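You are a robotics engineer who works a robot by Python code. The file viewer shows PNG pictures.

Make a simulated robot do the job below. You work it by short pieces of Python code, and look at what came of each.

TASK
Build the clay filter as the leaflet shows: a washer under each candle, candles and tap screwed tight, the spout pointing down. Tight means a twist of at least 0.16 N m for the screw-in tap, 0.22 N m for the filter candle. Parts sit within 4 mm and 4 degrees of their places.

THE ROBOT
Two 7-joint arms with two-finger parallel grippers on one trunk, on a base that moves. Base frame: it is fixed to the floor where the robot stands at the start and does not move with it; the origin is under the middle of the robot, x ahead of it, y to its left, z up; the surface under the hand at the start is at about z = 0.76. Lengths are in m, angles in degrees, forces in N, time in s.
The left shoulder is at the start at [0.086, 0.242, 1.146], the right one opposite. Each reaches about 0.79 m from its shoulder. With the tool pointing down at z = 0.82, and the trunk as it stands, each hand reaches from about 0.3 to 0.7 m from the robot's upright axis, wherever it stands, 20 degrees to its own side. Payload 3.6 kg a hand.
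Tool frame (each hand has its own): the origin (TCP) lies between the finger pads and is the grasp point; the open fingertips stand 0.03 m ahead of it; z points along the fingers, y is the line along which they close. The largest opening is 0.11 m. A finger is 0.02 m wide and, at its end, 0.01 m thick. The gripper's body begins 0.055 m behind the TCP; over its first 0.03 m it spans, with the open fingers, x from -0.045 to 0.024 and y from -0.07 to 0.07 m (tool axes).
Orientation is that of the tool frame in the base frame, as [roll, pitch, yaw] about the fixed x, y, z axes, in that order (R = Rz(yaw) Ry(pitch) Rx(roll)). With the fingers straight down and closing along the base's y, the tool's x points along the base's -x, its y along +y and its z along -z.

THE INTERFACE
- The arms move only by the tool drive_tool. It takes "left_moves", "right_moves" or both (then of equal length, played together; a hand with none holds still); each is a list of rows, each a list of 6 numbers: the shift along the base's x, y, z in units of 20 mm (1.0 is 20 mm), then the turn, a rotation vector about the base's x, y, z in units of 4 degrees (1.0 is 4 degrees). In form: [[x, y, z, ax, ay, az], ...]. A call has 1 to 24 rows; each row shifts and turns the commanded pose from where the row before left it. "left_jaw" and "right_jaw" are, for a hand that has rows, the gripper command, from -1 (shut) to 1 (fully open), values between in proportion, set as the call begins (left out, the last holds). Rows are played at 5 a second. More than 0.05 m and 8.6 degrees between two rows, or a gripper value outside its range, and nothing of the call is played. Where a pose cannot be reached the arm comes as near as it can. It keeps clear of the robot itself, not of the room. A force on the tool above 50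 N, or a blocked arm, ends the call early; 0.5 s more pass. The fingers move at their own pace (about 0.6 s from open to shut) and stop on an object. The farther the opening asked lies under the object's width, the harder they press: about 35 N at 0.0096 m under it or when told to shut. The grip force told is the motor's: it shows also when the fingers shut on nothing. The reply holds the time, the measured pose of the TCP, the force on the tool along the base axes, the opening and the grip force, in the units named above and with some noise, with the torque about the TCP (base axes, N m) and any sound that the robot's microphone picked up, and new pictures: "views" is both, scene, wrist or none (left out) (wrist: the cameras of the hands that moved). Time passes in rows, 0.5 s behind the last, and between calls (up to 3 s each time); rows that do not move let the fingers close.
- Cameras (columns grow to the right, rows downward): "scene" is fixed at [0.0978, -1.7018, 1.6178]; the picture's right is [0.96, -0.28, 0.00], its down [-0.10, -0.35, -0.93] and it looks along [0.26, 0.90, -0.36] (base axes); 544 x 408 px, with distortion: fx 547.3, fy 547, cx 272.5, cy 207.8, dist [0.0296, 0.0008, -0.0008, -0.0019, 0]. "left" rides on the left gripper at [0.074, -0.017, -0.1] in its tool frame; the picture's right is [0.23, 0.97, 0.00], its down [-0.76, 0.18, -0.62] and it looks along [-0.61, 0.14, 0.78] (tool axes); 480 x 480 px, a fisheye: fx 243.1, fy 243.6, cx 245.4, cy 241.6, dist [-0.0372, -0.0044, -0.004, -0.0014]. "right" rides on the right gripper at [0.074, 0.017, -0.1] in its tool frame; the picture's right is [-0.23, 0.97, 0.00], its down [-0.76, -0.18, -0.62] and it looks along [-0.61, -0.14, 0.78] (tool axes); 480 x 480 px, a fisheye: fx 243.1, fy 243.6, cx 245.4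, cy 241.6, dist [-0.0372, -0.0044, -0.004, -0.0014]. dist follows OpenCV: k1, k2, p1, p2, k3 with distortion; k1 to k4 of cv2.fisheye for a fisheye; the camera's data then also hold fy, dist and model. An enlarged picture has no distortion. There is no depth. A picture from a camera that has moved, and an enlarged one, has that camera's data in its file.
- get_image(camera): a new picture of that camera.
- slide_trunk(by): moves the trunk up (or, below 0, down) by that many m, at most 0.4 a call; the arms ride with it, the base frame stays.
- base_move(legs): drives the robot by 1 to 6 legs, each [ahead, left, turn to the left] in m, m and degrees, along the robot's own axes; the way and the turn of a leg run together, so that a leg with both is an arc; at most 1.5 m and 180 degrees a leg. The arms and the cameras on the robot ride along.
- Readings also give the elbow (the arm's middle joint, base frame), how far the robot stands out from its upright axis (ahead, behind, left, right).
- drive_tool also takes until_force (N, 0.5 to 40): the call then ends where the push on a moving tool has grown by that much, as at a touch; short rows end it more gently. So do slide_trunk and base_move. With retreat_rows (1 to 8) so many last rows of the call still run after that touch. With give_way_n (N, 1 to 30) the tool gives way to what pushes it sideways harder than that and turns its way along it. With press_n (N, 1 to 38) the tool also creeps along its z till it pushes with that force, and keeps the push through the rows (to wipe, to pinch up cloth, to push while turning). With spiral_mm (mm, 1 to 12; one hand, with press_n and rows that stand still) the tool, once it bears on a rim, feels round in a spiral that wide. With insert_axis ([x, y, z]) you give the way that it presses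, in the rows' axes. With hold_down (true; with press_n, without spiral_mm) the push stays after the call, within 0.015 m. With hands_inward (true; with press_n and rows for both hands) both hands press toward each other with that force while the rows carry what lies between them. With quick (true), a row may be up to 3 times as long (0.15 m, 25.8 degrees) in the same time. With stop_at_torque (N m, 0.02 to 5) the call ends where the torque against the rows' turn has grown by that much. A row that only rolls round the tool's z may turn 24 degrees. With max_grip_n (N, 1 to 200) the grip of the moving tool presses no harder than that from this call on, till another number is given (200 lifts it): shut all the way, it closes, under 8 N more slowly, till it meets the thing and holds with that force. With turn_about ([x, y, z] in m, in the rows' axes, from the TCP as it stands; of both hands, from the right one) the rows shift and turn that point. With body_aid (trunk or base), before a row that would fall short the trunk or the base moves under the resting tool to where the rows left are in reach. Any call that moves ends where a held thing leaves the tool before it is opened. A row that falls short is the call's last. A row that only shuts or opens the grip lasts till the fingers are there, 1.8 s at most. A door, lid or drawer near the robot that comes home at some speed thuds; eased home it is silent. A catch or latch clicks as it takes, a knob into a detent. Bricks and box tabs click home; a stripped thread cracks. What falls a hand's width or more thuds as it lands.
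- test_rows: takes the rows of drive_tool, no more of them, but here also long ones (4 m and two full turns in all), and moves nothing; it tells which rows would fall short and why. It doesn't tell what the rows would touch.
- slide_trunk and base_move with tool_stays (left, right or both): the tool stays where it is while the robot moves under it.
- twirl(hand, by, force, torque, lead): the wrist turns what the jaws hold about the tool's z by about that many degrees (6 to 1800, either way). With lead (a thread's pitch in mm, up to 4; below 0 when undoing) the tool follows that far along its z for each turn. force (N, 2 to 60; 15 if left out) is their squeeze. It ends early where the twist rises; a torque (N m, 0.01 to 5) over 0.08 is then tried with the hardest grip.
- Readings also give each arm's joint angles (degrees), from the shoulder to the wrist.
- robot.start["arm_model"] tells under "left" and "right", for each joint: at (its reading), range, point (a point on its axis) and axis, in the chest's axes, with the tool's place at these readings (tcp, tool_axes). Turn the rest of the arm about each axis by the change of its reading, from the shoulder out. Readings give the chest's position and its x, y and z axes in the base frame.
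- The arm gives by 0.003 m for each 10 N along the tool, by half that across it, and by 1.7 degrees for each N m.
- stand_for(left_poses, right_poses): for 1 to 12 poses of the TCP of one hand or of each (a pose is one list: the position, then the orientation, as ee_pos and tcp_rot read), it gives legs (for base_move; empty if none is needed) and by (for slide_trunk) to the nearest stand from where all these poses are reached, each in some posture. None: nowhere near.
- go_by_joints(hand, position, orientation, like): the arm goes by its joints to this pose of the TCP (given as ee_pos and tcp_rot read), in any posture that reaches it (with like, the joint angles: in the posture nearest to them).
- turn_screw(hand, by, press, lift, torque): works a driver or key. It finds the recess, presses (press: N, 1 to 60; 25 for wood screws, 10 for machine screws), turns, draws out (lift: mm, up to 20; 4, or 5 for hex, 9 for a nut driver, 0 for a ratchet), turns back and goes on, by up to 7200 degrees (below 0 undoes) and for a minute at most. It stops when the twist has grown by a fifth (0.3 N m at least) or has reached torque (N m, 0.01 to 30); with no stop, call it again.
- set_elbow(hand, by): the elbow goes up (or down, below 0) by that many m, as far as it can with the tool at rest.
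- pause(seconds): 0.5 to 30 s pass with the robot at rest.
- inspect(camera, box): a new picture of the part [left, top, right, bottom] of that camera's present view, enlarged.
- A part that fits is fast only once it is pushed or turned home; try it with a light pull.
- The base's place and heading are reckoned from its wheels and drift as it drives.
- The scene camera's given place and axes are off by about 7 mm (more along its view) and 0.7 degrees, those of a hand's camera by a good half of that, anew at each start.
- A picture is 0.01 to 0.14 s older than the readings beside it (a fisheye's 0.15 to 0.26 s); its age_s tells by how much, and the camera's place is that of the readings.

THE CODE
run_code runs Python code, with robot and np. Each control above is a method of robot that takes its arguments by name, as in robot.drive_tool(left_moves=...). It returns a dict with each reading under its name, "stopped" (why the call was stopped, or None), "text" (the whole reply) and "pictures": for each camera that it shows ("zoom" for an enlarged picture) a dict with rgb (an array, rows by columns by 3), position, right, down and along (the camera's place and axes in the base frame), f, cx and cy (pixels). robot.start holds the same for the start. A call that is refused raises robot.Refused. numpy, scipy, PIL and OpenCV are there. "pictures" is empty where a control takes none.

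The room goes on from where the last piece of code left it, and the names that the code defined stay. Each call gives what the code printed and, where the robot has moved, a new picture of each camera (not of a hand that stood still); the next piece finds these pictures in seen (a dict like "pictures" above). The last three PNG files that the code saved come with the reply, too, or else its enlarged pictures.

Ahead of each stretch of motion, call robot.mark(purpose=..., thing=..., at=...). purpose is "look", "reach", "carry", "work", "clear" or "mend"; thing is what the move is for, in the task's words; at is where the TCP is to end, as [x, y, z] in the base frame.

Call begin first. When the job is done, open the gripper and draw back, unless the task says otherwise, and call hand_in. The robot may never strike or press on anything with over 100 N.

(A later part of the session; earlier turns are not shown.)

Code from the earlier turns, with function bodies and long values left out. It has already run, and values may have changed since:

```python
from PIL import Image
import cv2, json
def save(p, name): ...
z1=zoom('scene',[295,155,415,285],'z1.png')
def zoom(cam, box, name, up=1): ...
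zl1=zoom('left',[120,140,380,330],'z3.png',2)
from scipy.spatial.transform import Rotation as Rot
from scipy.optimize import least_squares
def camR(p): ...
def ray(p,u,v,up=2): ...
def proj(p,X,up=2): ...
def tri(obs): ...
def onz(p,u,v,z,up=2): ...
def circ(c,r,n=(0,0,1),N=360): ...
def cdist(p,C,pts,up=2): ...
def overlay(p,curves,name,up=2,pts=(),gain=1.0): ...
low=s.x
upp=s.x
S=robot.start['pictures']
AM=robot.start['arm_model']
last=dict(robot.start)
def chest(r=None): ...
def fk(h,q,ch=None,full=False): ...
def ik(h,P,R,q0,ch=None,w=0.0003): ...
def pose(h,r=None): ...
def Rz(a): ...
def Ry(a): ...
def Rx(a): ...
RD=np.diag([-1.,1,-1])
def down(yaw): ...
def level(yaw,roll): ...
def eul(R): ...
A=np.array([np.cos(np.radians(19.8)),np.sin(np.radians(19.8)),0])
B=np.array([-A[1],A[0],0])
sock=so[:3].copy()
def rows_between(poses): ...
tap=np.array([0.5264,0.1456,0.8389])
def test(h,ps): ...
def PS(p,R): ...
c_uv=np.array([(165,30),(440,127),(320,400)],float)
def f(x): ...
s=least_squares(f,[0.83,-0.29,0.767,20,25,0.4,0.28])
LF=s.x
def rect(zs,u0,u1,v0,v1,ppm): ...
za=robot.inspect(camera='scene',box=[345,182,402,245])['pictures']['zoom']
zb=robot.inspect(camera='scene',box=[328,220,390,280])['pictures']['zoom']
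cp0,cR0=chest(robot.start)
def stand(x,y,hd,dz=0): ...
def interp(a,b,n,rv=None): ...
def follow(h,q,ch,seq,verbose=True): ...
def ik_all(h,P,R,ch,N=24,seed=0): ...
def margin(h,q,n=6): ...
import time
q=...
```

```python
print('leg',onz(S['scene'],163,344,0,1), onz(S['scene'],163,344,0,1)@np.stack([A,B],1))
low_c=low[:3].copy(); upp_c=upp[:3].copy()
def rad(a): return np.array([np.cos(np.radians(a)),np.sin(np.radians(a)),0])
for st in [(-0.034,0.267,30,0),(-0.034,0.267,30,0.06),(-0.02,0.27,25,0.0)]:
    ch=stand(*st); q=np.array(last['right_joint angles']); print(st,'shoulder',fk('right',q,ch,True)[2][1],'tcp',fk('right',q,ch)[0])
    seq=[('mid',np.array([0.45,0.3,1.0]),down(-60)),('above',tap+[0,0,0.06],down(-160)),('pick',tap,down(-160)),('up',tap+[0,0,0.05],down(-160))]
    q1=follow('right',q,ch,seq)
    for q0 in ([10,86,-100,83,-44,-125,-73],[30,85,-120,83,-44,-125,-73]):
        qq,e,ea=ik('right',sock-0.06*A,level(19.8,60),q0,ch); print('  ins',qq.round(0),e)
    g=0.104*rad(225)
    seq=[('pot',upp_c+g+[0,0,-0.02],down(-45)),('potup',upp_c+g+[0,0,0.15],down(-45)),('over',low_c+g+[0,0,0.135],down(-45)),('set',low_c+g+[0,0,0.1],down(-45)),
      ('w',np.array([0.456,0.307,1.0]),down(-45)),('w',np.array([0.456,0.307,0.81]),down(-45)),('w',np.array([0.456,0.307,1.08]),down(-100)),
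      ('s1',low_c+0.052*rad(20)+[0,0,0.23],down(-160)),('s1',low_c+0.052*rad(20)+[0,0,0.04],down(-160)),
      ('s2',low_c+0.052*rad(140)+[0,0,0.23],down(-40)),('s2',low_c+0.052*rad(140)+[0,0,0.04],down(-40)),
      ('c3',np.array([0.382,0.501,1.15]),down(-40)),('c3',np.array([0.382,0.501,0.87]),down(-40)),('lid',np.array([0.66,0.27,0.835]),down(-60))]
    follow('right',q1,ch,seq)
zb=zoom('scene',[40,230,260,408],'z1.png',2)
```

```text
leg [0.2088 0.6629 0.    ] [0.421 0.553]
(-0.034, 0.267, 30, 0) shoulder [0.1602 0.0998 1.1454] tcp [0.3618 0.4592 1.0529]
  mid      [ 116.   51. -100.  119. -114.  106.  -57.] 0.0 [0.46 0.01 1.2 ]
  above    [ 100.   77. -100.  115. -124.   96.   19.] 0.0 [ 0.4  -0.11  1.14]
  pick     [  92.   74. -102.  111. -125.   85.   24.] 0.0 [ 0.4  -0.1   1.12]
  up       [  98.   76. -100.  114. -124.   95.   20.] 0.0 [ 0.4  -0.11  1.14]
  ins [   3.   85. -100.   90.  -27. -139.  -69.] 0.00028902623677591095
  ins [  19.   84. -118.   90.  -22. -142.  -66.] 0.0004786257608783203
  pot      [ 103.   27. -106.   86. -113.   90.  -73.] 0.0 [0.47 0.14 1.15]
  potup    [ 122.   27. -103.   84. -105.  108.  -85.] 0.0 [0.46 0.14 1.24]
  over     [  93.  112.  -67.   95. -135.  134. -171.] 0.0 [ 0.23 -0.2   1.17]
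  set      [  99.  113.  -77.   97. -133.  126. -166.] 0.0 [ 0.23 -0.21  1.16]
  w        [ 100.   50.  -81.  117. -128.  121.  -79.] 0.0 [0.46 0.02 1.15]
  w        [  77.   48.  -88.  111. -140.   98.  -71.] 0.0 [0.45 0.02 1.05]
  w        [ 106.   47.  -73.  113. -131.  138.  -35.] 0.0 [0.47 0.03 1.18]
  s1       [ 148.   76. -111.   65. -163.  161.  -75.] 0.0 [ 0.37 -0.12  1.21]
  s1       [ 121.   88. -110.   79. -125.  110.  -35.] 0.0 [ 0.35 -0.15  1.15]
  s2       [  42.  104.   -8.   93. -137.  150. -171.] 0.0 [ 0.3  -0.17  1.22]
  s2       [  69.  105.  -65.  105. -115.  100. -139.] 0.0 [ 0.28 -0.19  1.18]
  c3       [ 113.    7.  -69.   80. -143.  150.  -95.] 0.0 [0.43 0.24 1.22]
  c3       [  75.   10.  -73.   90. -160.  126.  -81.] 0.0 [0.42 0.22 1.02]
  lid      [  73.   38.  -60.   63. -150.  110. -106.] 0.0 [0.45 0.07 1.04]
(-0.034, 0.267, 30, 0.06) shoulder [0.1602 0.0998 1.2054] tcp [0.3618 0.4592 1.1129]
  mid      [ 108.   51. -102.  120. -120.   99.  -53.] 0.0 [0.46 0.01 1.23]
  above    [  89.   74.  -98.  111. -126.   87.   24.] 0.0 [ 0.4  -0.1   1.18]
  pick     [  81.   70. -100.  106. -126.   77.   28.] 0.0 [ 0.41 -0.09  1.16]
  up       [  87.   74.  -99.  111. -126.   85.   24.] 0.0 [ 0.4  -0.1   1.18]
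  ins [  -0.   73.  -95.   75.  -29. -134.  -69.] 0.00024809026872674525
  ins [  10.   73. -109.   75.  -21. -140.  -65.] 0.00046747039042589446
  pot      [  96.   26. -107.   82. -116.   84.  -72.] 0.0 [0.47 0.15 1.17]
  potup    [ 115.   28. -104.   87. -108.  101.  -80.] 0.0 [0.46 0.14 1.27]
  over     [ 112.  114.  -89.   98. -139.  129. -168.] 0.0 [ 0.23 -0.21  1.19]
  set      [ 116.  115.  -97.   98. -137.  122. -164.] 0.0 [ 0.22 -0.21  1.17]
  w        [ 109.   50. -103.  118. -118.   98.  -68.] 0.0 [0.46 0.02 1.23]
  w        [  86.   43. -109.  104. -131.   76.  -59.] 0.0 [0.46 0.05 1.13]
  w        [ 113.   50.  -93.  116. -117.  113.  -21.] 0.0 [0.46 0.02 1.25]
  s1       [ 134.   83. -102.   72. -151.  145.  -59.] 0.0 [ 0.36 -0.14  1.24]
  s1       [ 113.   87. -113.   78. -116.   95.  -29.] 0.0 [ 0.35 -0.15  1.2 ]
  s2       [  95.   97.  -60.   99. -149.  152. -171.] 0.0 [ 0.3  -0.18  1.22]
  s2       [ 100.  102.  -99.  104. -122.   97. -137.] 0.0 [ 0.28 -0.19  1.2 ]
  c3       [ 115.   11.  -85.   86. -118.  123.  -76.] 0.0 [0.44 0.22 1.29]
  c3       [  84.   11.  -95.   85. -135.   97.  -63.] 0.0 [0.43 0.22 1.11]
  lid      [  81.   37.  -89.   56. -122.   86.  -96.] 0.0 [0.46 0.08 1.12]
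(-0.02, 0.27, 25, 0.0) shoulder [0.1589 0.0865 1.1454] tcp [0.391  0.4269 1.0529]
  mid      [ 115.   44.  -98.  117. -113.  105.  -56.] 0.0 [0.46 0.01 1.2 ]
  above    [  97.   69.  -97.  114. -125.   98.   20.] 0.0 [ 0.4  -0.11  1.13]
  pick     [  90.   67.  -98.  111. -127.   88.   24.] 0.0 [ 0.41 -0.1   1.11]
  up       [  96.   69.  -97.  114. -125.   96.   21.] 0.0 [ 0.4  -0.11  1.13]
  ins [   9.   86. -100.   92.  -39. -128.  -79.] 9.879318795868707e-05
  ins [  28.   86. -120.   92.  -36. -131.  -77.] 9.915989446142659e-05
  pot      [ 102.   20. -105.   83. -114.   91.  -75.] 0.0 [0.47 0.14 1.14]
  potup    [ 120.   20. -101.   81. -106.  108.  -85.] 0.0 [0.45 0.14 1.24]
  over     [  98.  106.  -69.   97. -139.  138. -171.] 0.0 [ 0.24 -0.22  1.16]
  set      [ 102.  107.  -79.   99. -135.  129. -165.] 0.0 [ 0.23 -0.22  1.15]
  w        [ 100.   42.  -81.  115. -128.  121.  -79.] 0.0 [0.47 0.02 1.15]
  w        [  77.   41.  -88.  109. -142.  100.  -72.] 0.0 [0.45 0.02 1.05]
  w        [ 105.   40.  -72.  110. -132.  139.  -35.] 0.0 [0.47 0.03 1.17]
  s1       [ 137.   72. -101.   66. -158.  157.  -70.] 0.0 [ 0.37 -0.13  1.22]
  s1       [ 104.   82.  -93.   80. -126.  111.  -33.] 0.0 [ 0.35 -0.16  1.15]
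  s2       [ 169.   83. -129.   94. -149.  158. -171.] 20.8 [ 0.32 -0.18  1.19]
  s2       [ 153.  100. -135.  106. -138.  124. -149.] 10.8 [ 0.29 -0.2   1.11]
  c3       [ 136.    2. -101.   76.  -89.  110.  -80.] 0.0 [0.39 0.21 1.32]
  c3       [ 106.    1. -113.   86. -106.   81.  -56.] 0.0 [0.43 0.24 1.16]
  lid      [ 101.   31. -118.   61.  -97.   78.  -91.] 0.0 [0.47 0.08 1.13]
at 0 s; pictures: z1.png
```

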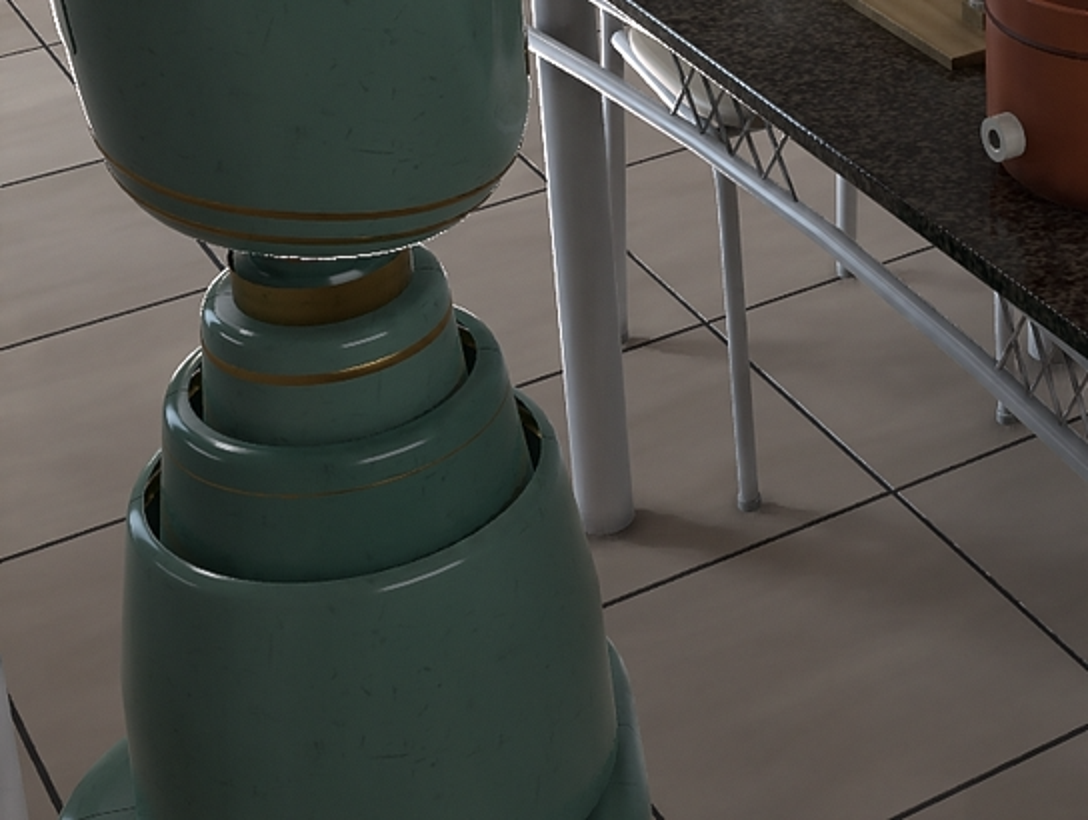

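```python
def tiles(cam='right'):
    out=[]
    for bx in [(120,20,240,140),(220,10,340,130),(40,110,160,230),(135,120,255,240),(230,110,350,230),(320,90,440,210),(150,190,270,310),(240,180,360,300)]:
        out.append(robot.inspect(camera=cam,box=list(bx))['pictures']['zoom'])
    return out
V={}
V['start']=dict(t=tiles(),r=dict(last))
log=[]
def upd(r,show=True,h='right'):
    global last
    last={**last,**r}; log.append({k:v for k,v in r.items() if k!='pictures'})
    if show:
        print('t',r.get('t'),'stopped:',r['stopped'],'| pos',r[h+'_ee_pos'],'rot',r[h+'_tcp_rot'],'F',r[h+'_wrist_force'],'T',r[h+'_torque'],'w',r[h+'_grip_width'],'g',r[h+'_gripper_force'],'\n   q',r[h+'_joint angles'],'chest',r.get('chest position'))
        for k in r:
            if k not in robot.start: print('   *',k,r[k])
    return r
robot.mark(purpose='reach',thing='screw-in tap',at=[0.526,0.146,0.839])
r=upd(robot.slide_trunk(by=0.1)); print(r['text'])
```

```text
t 1.8 stopped: None | pos [0.4414, -0.031, 1.1516] rot [-180.0, -0.3, -180.0] F [0.2, 0.5, 0.2] T [0.0, 0.01, 0.0] w 0.1097 g 0.2 
   q [120.5, 15.8, -103.7, 94.7, -96.6, 98.9, -136.1] chest [0.0368, 0.0004, 1.2488]
t: 1.8
left_ee_pos: [0.3345, 0.3398, 1.1238]
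left_tcp_rot: [-179.9, -0.3, -180.0]
left_wrist_force: [0.4, -0.2, 0.9]
left_torque: [0.0, -0.01, -0.02]
left_grip_width: 0.1099
left_gripper_force: 0.1
left_joint angles: [-2.8, 134.9, 1.7, 131.1, 140.3, -66.2, 53.4]
left_elbow: [0.1172, 0.464, 1.4634]
right_ee_pos: [0.4414, -0.031, 1.1516]
right_tcp_rot: [-180.0, -0.3, -180.0]
right_wrist_force: [0.2, 0.5, 0.2]
right_torque: [0.0, 0.01, 0.0]
right_grip_width: 0.1097
right_gripper_force: 0.2
right_joint angles: [120.5, 15.8, -103.7, 94.7, -96.6, 98.9, -136.1]
right_elbow: [0.3356, -0.3019, 1.3711]
trunk travel left (down, up): [-0.362, 0.401]
robot x, y, heading: [-0.0003, 0.0007, 0.2]
stands out: [0.501, 0.275, 0.54, 0.363]
chest position: [0.0368, 0.0004, 1.2488]
chest axes: [[0.9951, -0.0001, -0.0987], [0.0, 1.0, -0.0002], [0.0987, 0.0002, 0.9951]]
at 2 s; pictures: scene, right, left, 036_zoom.png, 037_zoom.png, 038_zoom.png
```

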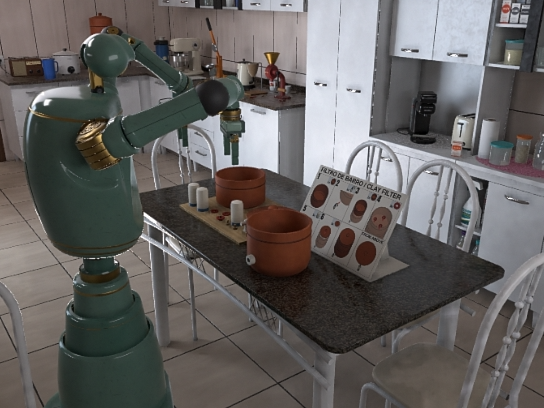

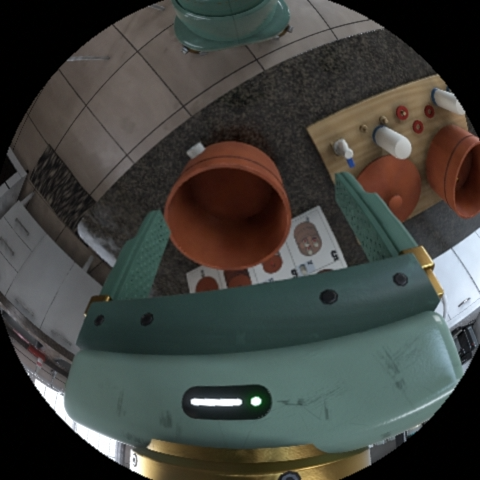

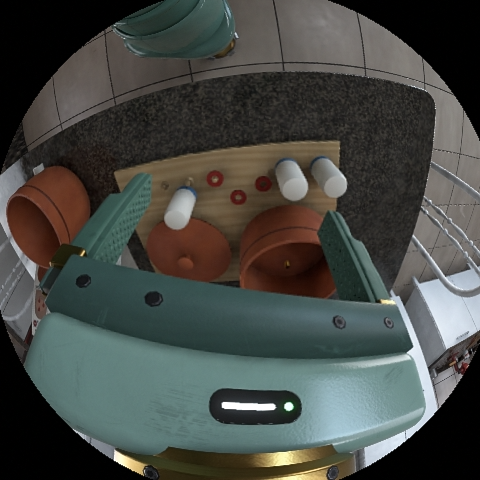

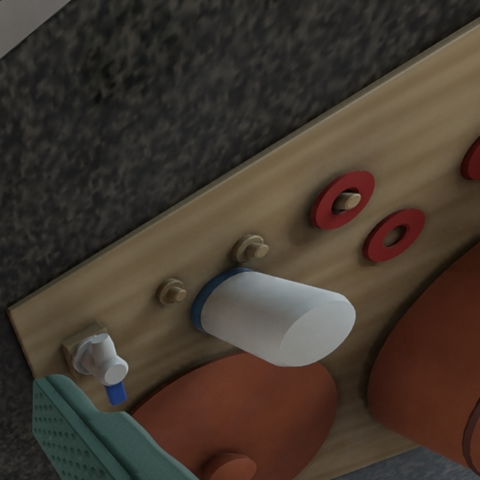

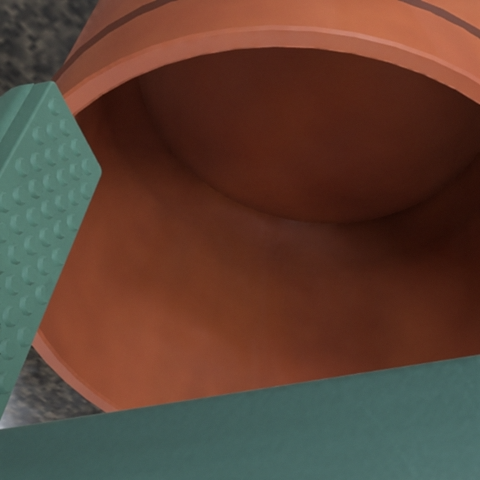

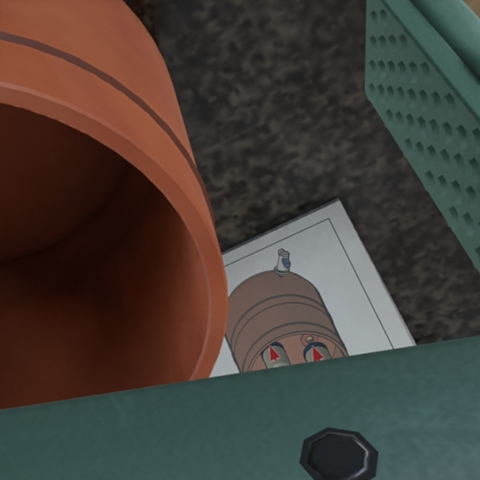

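```python
V['up']=dict(t=tiles(),r=dict(last))
z=robot.inspect(camera='right',box=[282,205,348,280])['pictures']['zoom']; Image.fromarray(z['rgb'][::-1,::-1]).resize((960,960),Image.BICUBIC).save('z1.png')
zl2=zoom('left',[262,240,312,290],'z2.png',2)
zl3=zoom('left',[140,200,240,300],'z3.png',2)
zl4=robot.inspect(camera='left',box=[225,195,345,305])['pictures']['zoom']
zr6=robot.inspect(camera='right',box=[158,135,298,275])['pictures']['zoom']
cp0,cR0=chest()
def emu(st,ps,h='right'):
    x,y,hd=st[:3]
    return test(h,[(Rz(-hd)@(p-[x,y,0]),Rz(-hd)@R) for p,R in ps])
for st in [(0.005,0.28,28)]:
    ch=stand(*st); q=np.array(last['right_joint angles']); print(st,'shoulder',fk('right',q,ch,True)[2][1],'tcp',fk('right',q,ch)[0])
    seq=[('mid',np.array([0.45,0.3,1.05]),down(-60)),('above',tap+[0,0,0.06],down(-160)),('pick',tap,down(-160)),('up',tap+[0,0,0.05],down(-160))]
    q1=follow('right',q,ch,seq)
    emu(st,[s_[1:] for s_ in seq]+[(np.array([0.42,0.03,0.9]),down(-160)),(np.array([0.38,-0.1,0.88]),Rz(20)@Ry(-20)@RD@Rz(180)),(sock-0.09*A,level(19.8,150)),(sock-0.045*A,level(19.8,150))])
    for q0 in ([10,86,-100,83,-44,-125,-73],[30,85,-120,83,-44,-125,-73]):
        qq,e,ea=ik('right',sock-0.06*A,level(19.8,60),q0,ch); print('  ins',qq.round(0),e)
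    g=0.104*rad(225)
    seq=[('pot',upp_c+g+[0,0,-0.02],down(-45)),('potup',upp_c+g+[0,0,0.15],down(-45)),('over',low_c+g+[0,0,0.135],down(-45)),('set',low_c+g+[0,0,0.1],down(-45)),
      ('w',np.array([0.456,0.307,1.0]),down(-45)),('w',np.array([0.456,0.307,0.81]),down(-45)),('w',np.array([0.456,0.307,1.08]),down(-100)),
      ('s1',low_c+0.052*rad(20)+[0,0,0.23],down(-160)),('s1',low_c+0.052*rad(20)+[0,0,0.04],down(-160)),
      ('s2',low_c+0.052*rad(140)+[0,0,0.23],down(-40)),('s2',low_c+0.052*rad(140)+[0,0,0.04],down(-40)),
      ('c3',np.array([0.382,0.501,1.15]),down(-40)),('c3',np.array([0.382,0.501,0.87]),down(-40)),('lid',np.array([0.66,0.27,0.835]),down(-60))]
    follow('right',q1,ch,seq); emu(st,[s_[1:] for s_ in seq[:9]]);emu(st,[s_[1:] for s_ in seq[9:]])
```

```text
(0.005, 0.28, 28) shoulder [0.1679 0.0931 1.247 ] tcp [0.4084 0.46   1.1524]
  mid      [ 110.   47. -108.  120. -114.   94.  -49.] 0.0 [0.47 0.02 1.3 ]
  above    [  85.   69. -108.  109. -125.   78.   30.] 0.0 [ 0.42 -0.09  1.21]
  pick     [  78.   64. -109.  102. -126.   68.   33.] 0.0 [ 0.43 -0.07  1.19]
  up       [  84.   68. -108.  108. -125.   76.   31.] 0.0 [ 0.42 -0.09  1.21]
right hand would fall short: row 8 (row 8: joint 7 at its end (1 is at the shoulder); short by 0.047 m and 1.0 degrees; another posture of the arm reaches the last pose; with body_aid the robot looks for a place from which the rows are in reach)
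  ins [  -3.   65.  -95.   64.  -32. -130.  -70.] 0.00038872485442742385
  ins [   4.   65. -107.   64.  -23. -136.  -65.] 0.0005524789433184744
  pot      [  90.   20. -114.   78. -111.   75.  -68.] 0.0 [0.47 0.16 1.2 ]
  potup    [ 109.   24. -110.   88. -104.   91.  -74.] 0.0 [0.47 0.14 1.31]
  over     [ 111.  114.  -98.  101. -135.  119. -160.] 0.0 [ 0.22 -0.21  1.22]
  set      [ 114.  115. -106.  101. -134.  112. -157.] 0.0 [ 0.22 -0.21  1.21]
  w        [ 102.   45. -109.  117. -119.   90.  -62.] 0.0 [0.47 0.03 1.27]
  w        [  78.   37. -114.   99. -131.   70.  -55.] 0.0 [0.47 0.06 1.16]
  w        [ 105.   47.  -97.  118. -118.  105.  -15.] 0.0 [0.47 0.02 1.28]
  s1       [ 122.   85. -101.   79. -140.  133.  -47.] 0.0 [ 0.36 -0.15  1.27]
  s1       [ 100.   85. -113.   79. -111.   85.  -23.] 0.0 [ 0.36 -0.15  1.24]
  s2       [ 104.   98.  -79.  105. -140.  139. -159.] 0.0 [ 0.3  -0.19  1.25]
  s2       [ 101.   99. -112.  105. -121.   88. -132.] 0.0 [ 0.3  -0.19  1.23]
  c3       [ 110.    9.  -91.   89. -112.  112.  -68.] 0.0 [0.44 0.22 1.33]
  c3       [  79.    6. -104.   80. -129.   86.  -59.] 0.0 [0.43 0.23 1.15]
  lid      [  76.   31.  -98.   50. -113.   77.  -93.] 0.0 [0.47 0.09 1.15]
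every row is in reach
every row is in reach
at 2 s; pictures: scene, z1.png, z2.png, z3.png
```

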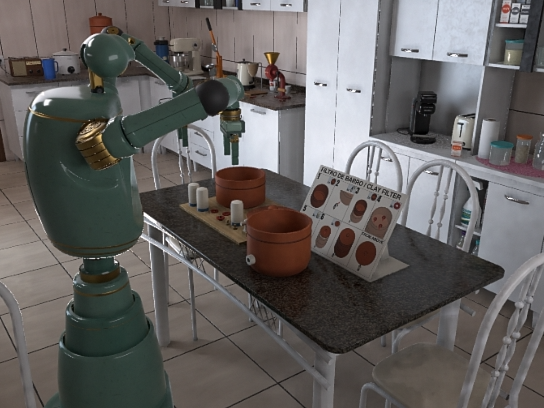

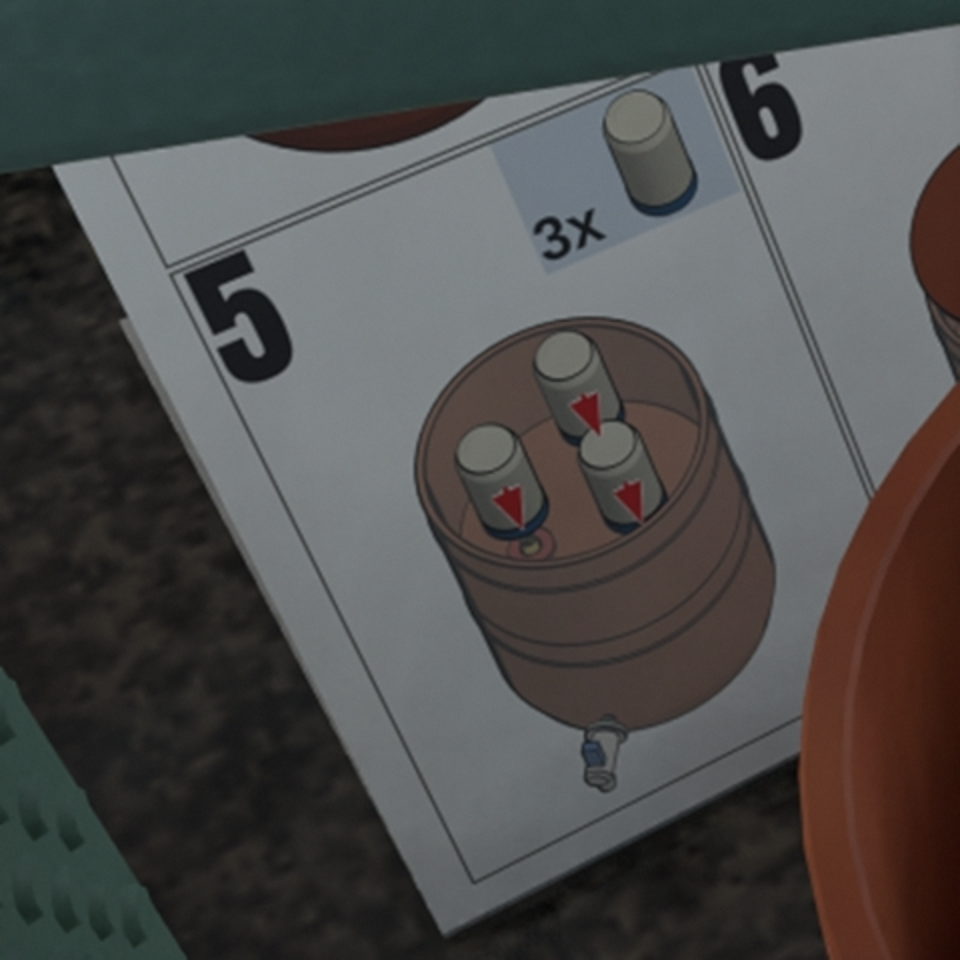

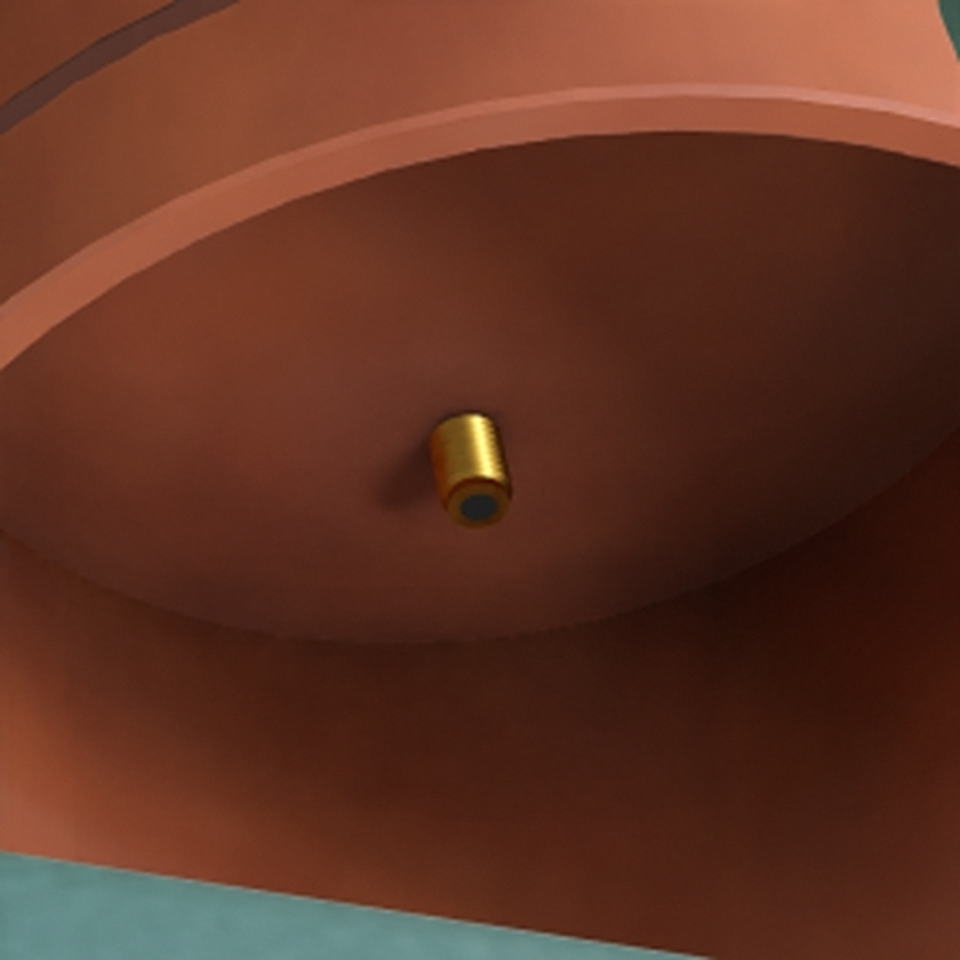

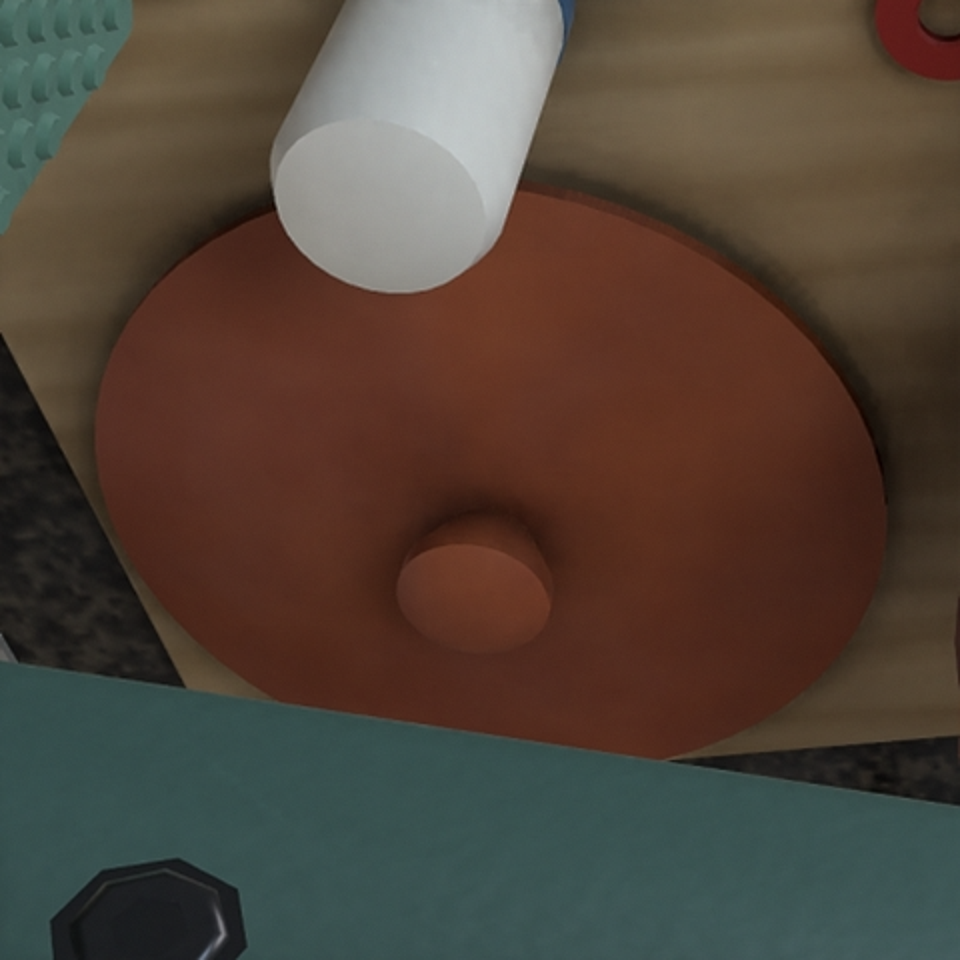

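```python
robot.mark(purpose='reach',thing='screw-in tap',at=[0.526,0.146,0.839])
r=upd(robot.base_move(legs=[[0.073,0.273,27.8]])); print(r['text'])
V['base']=dict(t=tiles(),r=dict(last))
zA=zoom('right',[130,100,360,310],'z1.png',2)
```

```text
t 4.5 stopped: None | pos [0.403, 0.4679, 1.1534] rot [-180.0, -0.2, -150.9] F [0.0, -0.1, -0.1] T [-0.02, -0.01, 0.01] w 0.1097 g 0.1 
   q [120.6, 15.9, -103.6, 94.7, -96.6, 99.0, -136.0] chest [0.0341, 0.2968, 1.2485]
t: 4.5
left_ee_pos: [0.1305, 0.7383, 1.124]
left_tcp_rot: [180.0, -0.2, -150.8]
left_wrist_force: [0.8, -0.4, 0.4]
left_torque: [0.0, 0.02, 0.03]
left_grip_width: 0.1099
left_gripper_force: 0.0
left_joint angles: [-2.8, 134.9, 1.8, 131.1, 140.3, -66.3, 53.4]
left_elbow: [-0.121, 0.741, 1.4615]
right_ee_pos: [0.403, 0.4679, 1.1534]
right_tcp_rot: [-180.0, -0.2, -150.9]
right_wrist_force: [0.0, -0.1, -0.1]
right_torque: [-0.02, -0.01, 0.01]
right_grip_width: 0.1097
right_gripper_force: 0.1
right_joint angles: [120.6, 15.9, -103.6, 94.7, -96.6, 99.0, -136.0]
right_elbow: [0.4435, 0.1823, 1.373]
trunk travel left (down, up): [-0.362, 0.401]
robot x, y, heading: [0.0036, 0.2777, 28.9]
stands out: [0.5, 0.326, 0.539, 0.364]
chest position: [0.0341, 0.2968, 1.2485]
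chest axes: [[0.8692, 0.4847, -0.0981], [-0.487, 0.8734, 0.0003], [0.0858, 0.0475, 0.9952]]
at 4 s; pictures: scene, right, left, z1.png
```

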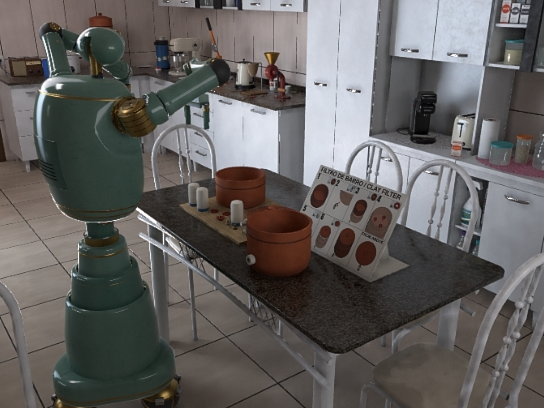

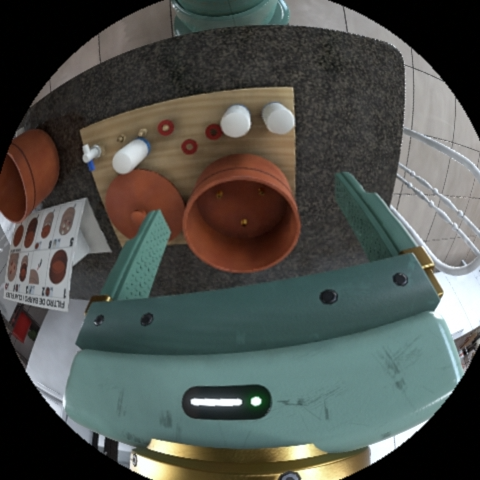

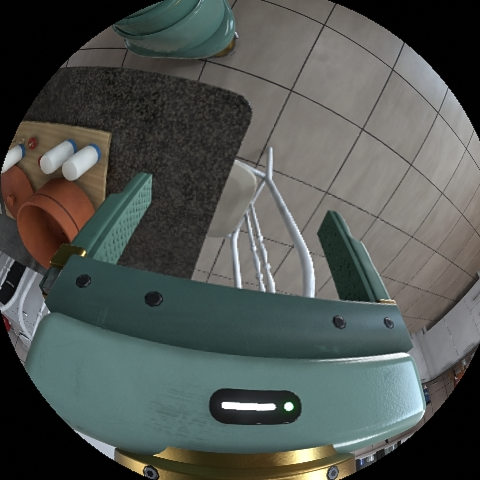

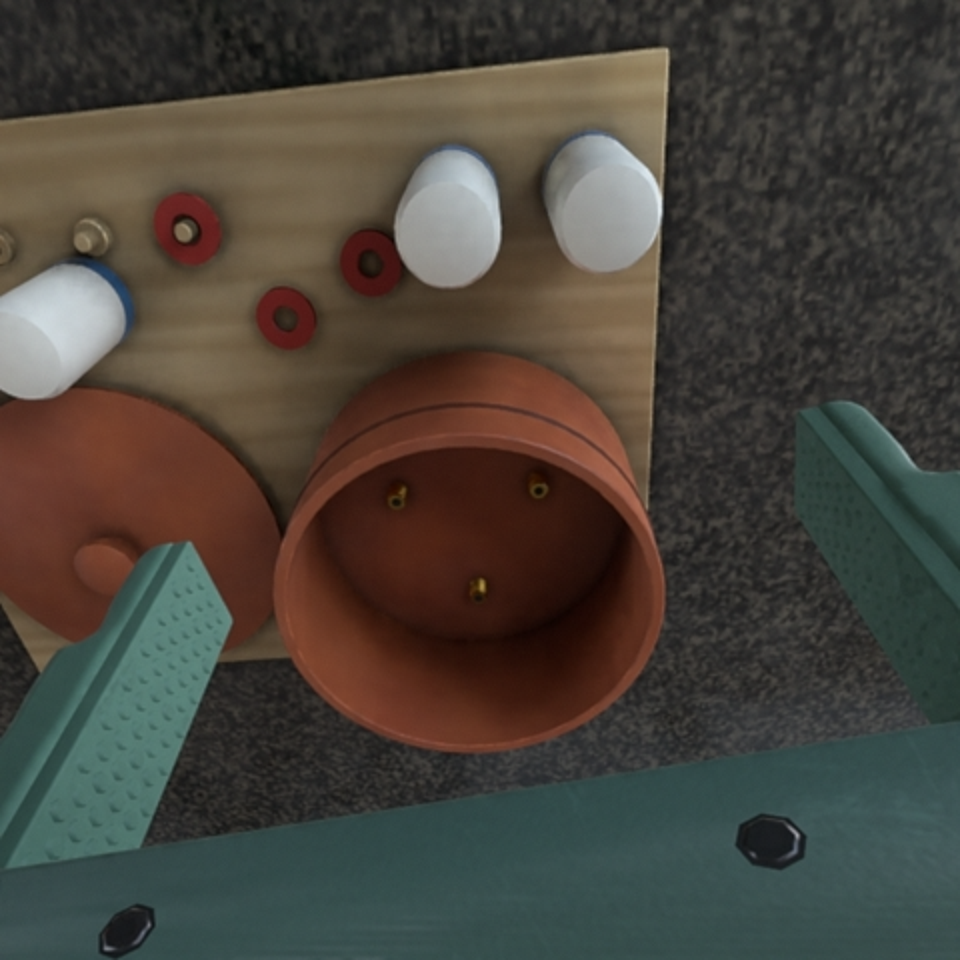

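```python
from scipy.interpolate import PchipInterpolator
zA2=robot.inspect(camera='right',box=[178,148,306,276])['pictures']['zoom']
zA3=robot.inspect(camera='right',box=[70,110,170,200])['pictures']['zoom']
def jaw(w): return float(np.clip(w/0.055-1,-1,1))
def path(wps,start=None,h='right',dmax=0.04,amax=8.2,nmin=2,ease=True):
    """smooth way through waypoints (p,R); returns the poses of the rows"""
    P=[start or pose(h)]+list(wps)
    rv=[Rot.from_matrix(b[1]@a[1].T).as_rotvec() for a,b in zip(P[:-1],P[1:])]
    c=np.r_[0,np.cumsum([max(np.linalg.norm(b[0]-a[0])/dmax,np.degrees(np.linalg.norm(v))/amax,1e-3) for a,b,v in zip(P[:-1],P[1:],rv)])]
    sp=PchipInterpolator(c,np.array([p for p,_ in P]))
    def at(s):
        i=min(np.searchsorted(c,s,side='right')-1,len(rv)-1)
        return sp(s),Rot.from_rotvec(rv[i]*(s-c[i])/(c[i+1]-c[i])).as_matrix()@P[i][1]
    n=max(nmin,int(np.ceil(c[-1]+(1 if ease else 0))))
    while True:
        w=np.ones(n)
        if ease and n>2: w[0]=w[-1]=0.5
        ss=np.r_[0,np.cumsum(w)]/w.sum()*c[-1]
        ps=[at(min(s,c[-1])) for s in ss]; rw=np.array(rows_between(ps))
        if np.linalg.norm(rw[:,:3],axis=1).max()*0.02<0.049 and np.linalg.norm(rw[:,3:],axis=1).max()*4<8.5: return ps
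        n+=1
def go(wps,w=None,h='right',dry=False,dmax=0.04,amax=8.2,nmin=2,still=0,start=None,check=True,**kw):
    rows=rows_between(path(wps,start,h,dmax,amax,nmin))+[[0.0]*6]*still
    if len(rows)>24: print('rows',len(rows)); raise ValueError('too many rows')
    if check:
        t=robot.test_rows(**{h+'_moves':rows})
        if 'every row is in reach' not in t['text'] or dry:
            print(len(rows),t['text'])
            if dry: return rows
            raise ValueError('short')
    if w is not None: kw[h+'_jaw']=jaw(w)
    return upd(robot.drive_tool(**{h+'_moves':rows},**kw),h=h)
print(proj(zA,np.array([[0.4558,0.3068,0.7996],[0.4488,0.4015,0.7849],[0.4901,0.3599,0.7846]])))
for uv,z in [((183,233),0.7996),((371,263),0.7849),((286,318),0.7846)]: print(onz(zA,*uv,z))
robot.mark(purpose='reach',thing='screw-in tap',at=[0.526,0.146,0.839])
r=go([(np.array([0.48,0.27,1.06]),down(-65)),(tap+[0,0,0.07],down(-160))],w=0.05,amax=8.3)
V['abovetap']=dict(t=tiles(),r=dict(last))
zB=zoom('right',[195,105,325,235],'z1.png',2)
zsB=zoom('scene',[222,180,272,235],'z2.png',2)
```

```text
[[157.12   227.3384]
 [345.2508 261.7861]
 [260.3065 315.7113]]
[0.4548 0.3198 0.7996]
[0.4455 0.4151 0.7849]
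[0.4873 0.3741 0.7846]
t 9.7 stopped: None | pos [0.5254, 0.1466, 0.9086] rot [-180.0, 0.3, 20.0] F [0.1, 1.0, 0.3] T [-0.01, 0.0, 0.02] w 0.0505 g 0.2 
   q [88.9, 71.0, -110.5, 110.7, -124.1, 78.0, 29.7] chest [0.0338, 0.2969, 1.2487]
   * right joints allow a turn about the tool's z of [150.0, -210.0]
at 10 s; pictures: scene, right, z1.png, z2.png
```

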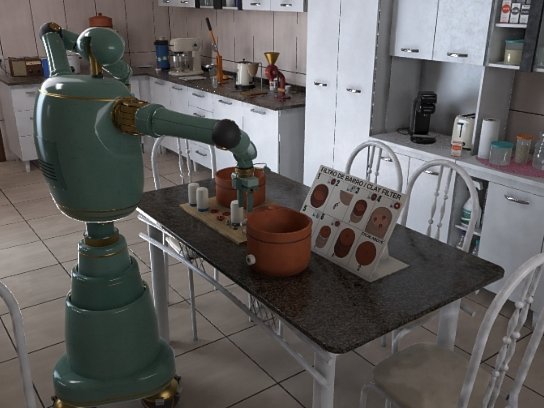

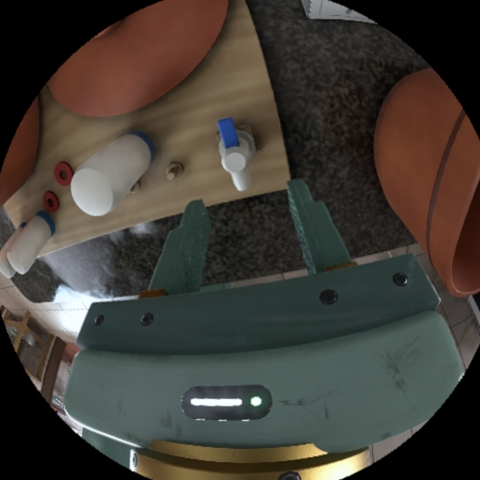

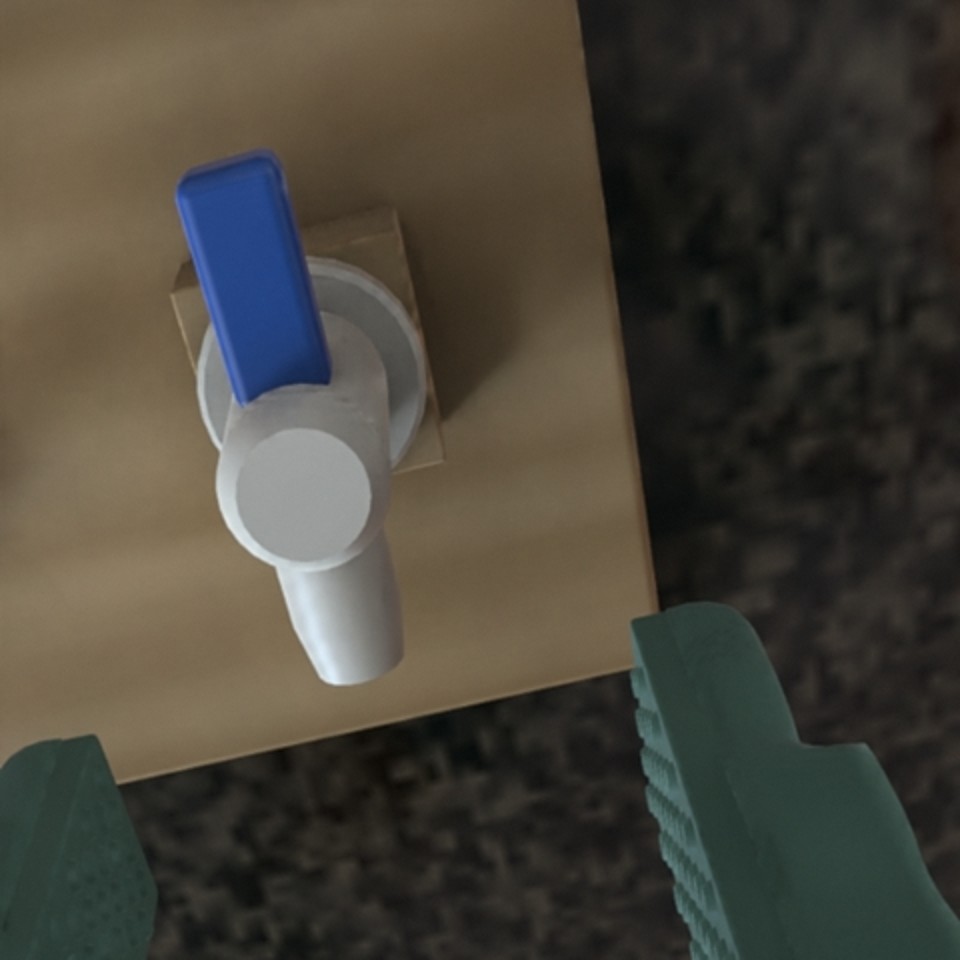

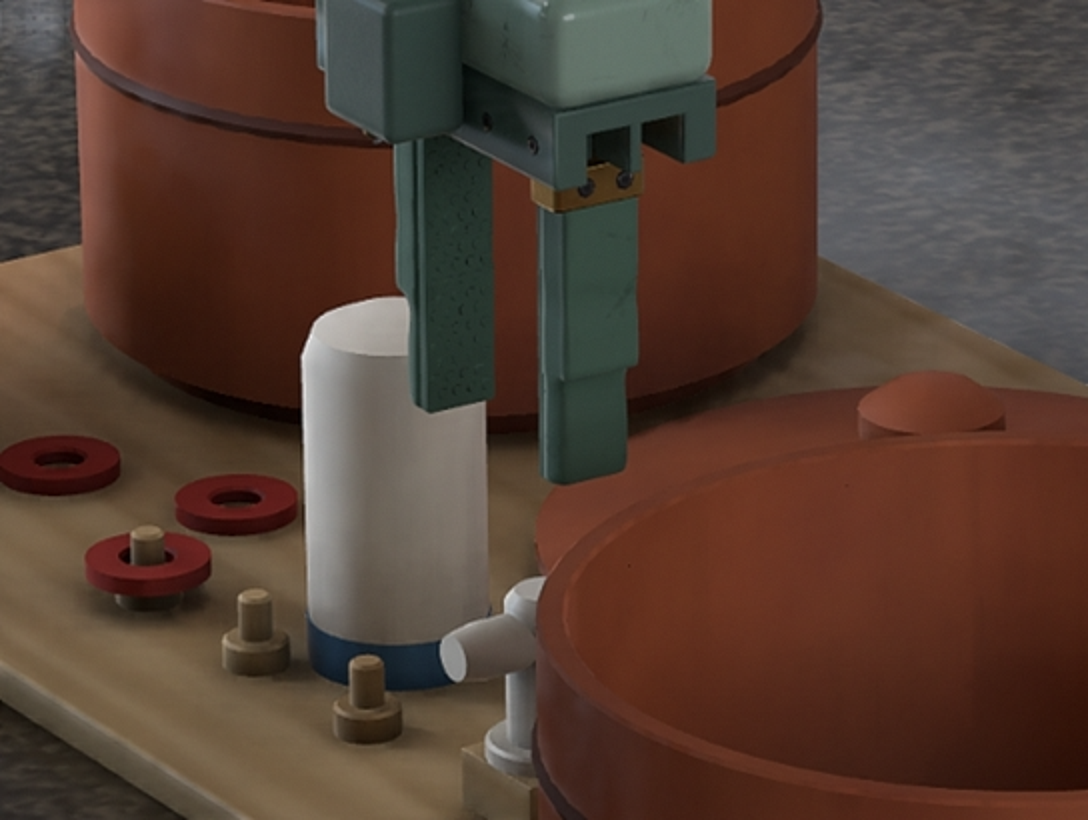

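```python
V['abovetap']['t']+= [robot.inspect(camera='right',box=b)['pictures']['zoom'] for b in ([280,20,400,140],[270,100,390,220])]
ZT=0.765
def ortho(ts,res=0.0007,z=ZT):
    a=np.arange(0.33,1.0,res); b=np.arange(-0.6,0.66,res); AA,BB=np.meshgrid(a,b)
    X=AA.reshape(-1,1)*A+BB.reshape(-1,1)*B+[0,0,z]
    out=np.zeros(AA.shape,np.float32); best=np.full(AA.shape,236.)
    for t in ts:
        uv=proj(t,X,1).reshape(AA.shape+(2,)).astype(np.float32); front=((X-t['position'])@t['along']>0).reshape(AA.shape)
        d=np.abs(uv-239.5).max(-1); m=front&(d<best)
        g=cv2.remap(cv2.cvtColor(t['rgb'],cv2.COLOR_RGB2GRAY).astype(np.float32),uv[...,0],uv[...,1],cv2.INTER_LINEAR)
        out[m]=g[m]; best[m]=d[m]
    return out,best<236
OR={k:ortho(v['t']) for k,v in V.items()}
def o2w(c,r,res=0.0007): return (0.33+c*res)*A+(-0.6+r*res)*B+[0,0,ZT]
def bp(g): return cv2.GaussianBlur(g,(0,0),1.2)-cv2.GaussianBlur(g,(0,0),8)
OB={k:bp(v[0]) for k,v in OR.items()}
def match(k1,k2,hw=24,sr=36,step=45,thr=0.72):
    out=[]
    H,W=OB[k1].shape
    for r_ in range(hw+sr,H-hw-sr,step):
        for c in range(hw+sr,W-hw-sr,step):
            sl=np.s_[r_-hw:r_+hw+1,c-hw:c+hw+1]
            if not OR[k1][1][sl].all() or not OR[k2][1][sl].all(): continue
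            T=OB[k1][sl]
            if OR[k1][0][sl].max()>125 or T.std()<1.5: continue
            gx,gy=np.gradient(T); ev=np.linalg.eigvalsh(np.cov(gx.ravel(),gy.ravel()))
            if ev[0]/ev[1]<0.45: continue
            m=cv2.matchTemplate(OB[k2][r_-hw-sr:r_+hw+sr+1,c-hw-sr:c+hw+sr+1],T,cv2.TM_CCOEFF_NORMED)
            i,j=np.unravel_index(m.argmax(),m.shape)
            if m[i,j]<thr or min(i,j)<1 or max(i,j)>2*sr-1: continue
            di=0.5*(m[i-1,j]-m[i+1,j])/(m[i-1,j]-2*m[i,j]+m[i+1,j]); dj=0.5*(m[i,j-1]-m[i,j+1])/(m[i,j-1]-2*m[i,j]+m[i,j+1])
            out.append((o2w(c,r_),o2w(c+j+dj-sr,r_+i+di-sr)))
    return out
MT={}
ks=list(V)
for i,k1 in enumerate(ks):
    for k2 in ks[i+1:]:
        MT[k1,k2]=match(k1,k2); d=np.array([b-a for a,b in MT[k1,k2]])
        print(k1,k2,len(d),(np.median(d,0)*1000,d.std(0)*1000) if len(d) else '')
zB2=zoom('right',[45,120,195,235],'z1.png',2)
Image.fromarray(zA3['rgb']).resize((960,960),Image.BICUBIC).save('z2.png')
zB3=zoom('right',[175,165,335,305],'z3.png',2)
```

```text
start up 69 (array([0.658, 0.658, 0.   ]), array([0.6084, 1.1612, 0.    ]))
start base 36 (array([3.455, 7.181, 0.   ]), array([1.4956, 2.3042, 0.    ]))
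start abovetap 24 (array([12.6955,  8.6539,  0.    ]), array([4.6533, 1.8797, 0.    ]))
up base 47 (array([1.574, 6.179, 0.   ]), array([1.4924, 2.9783, 0.    ]))
up abovetap 26 (array([11.5018,  8.7236,  0.    ]), array([3.7326, 2.1923, 0.    ]))
base abovetap 29 (array([8.9597, 0.7115, 0.    ]), array([2.3517, 2.8146, 0.    ]))
at 10 s; pictures: z1.png, z2.png, z3.png
```

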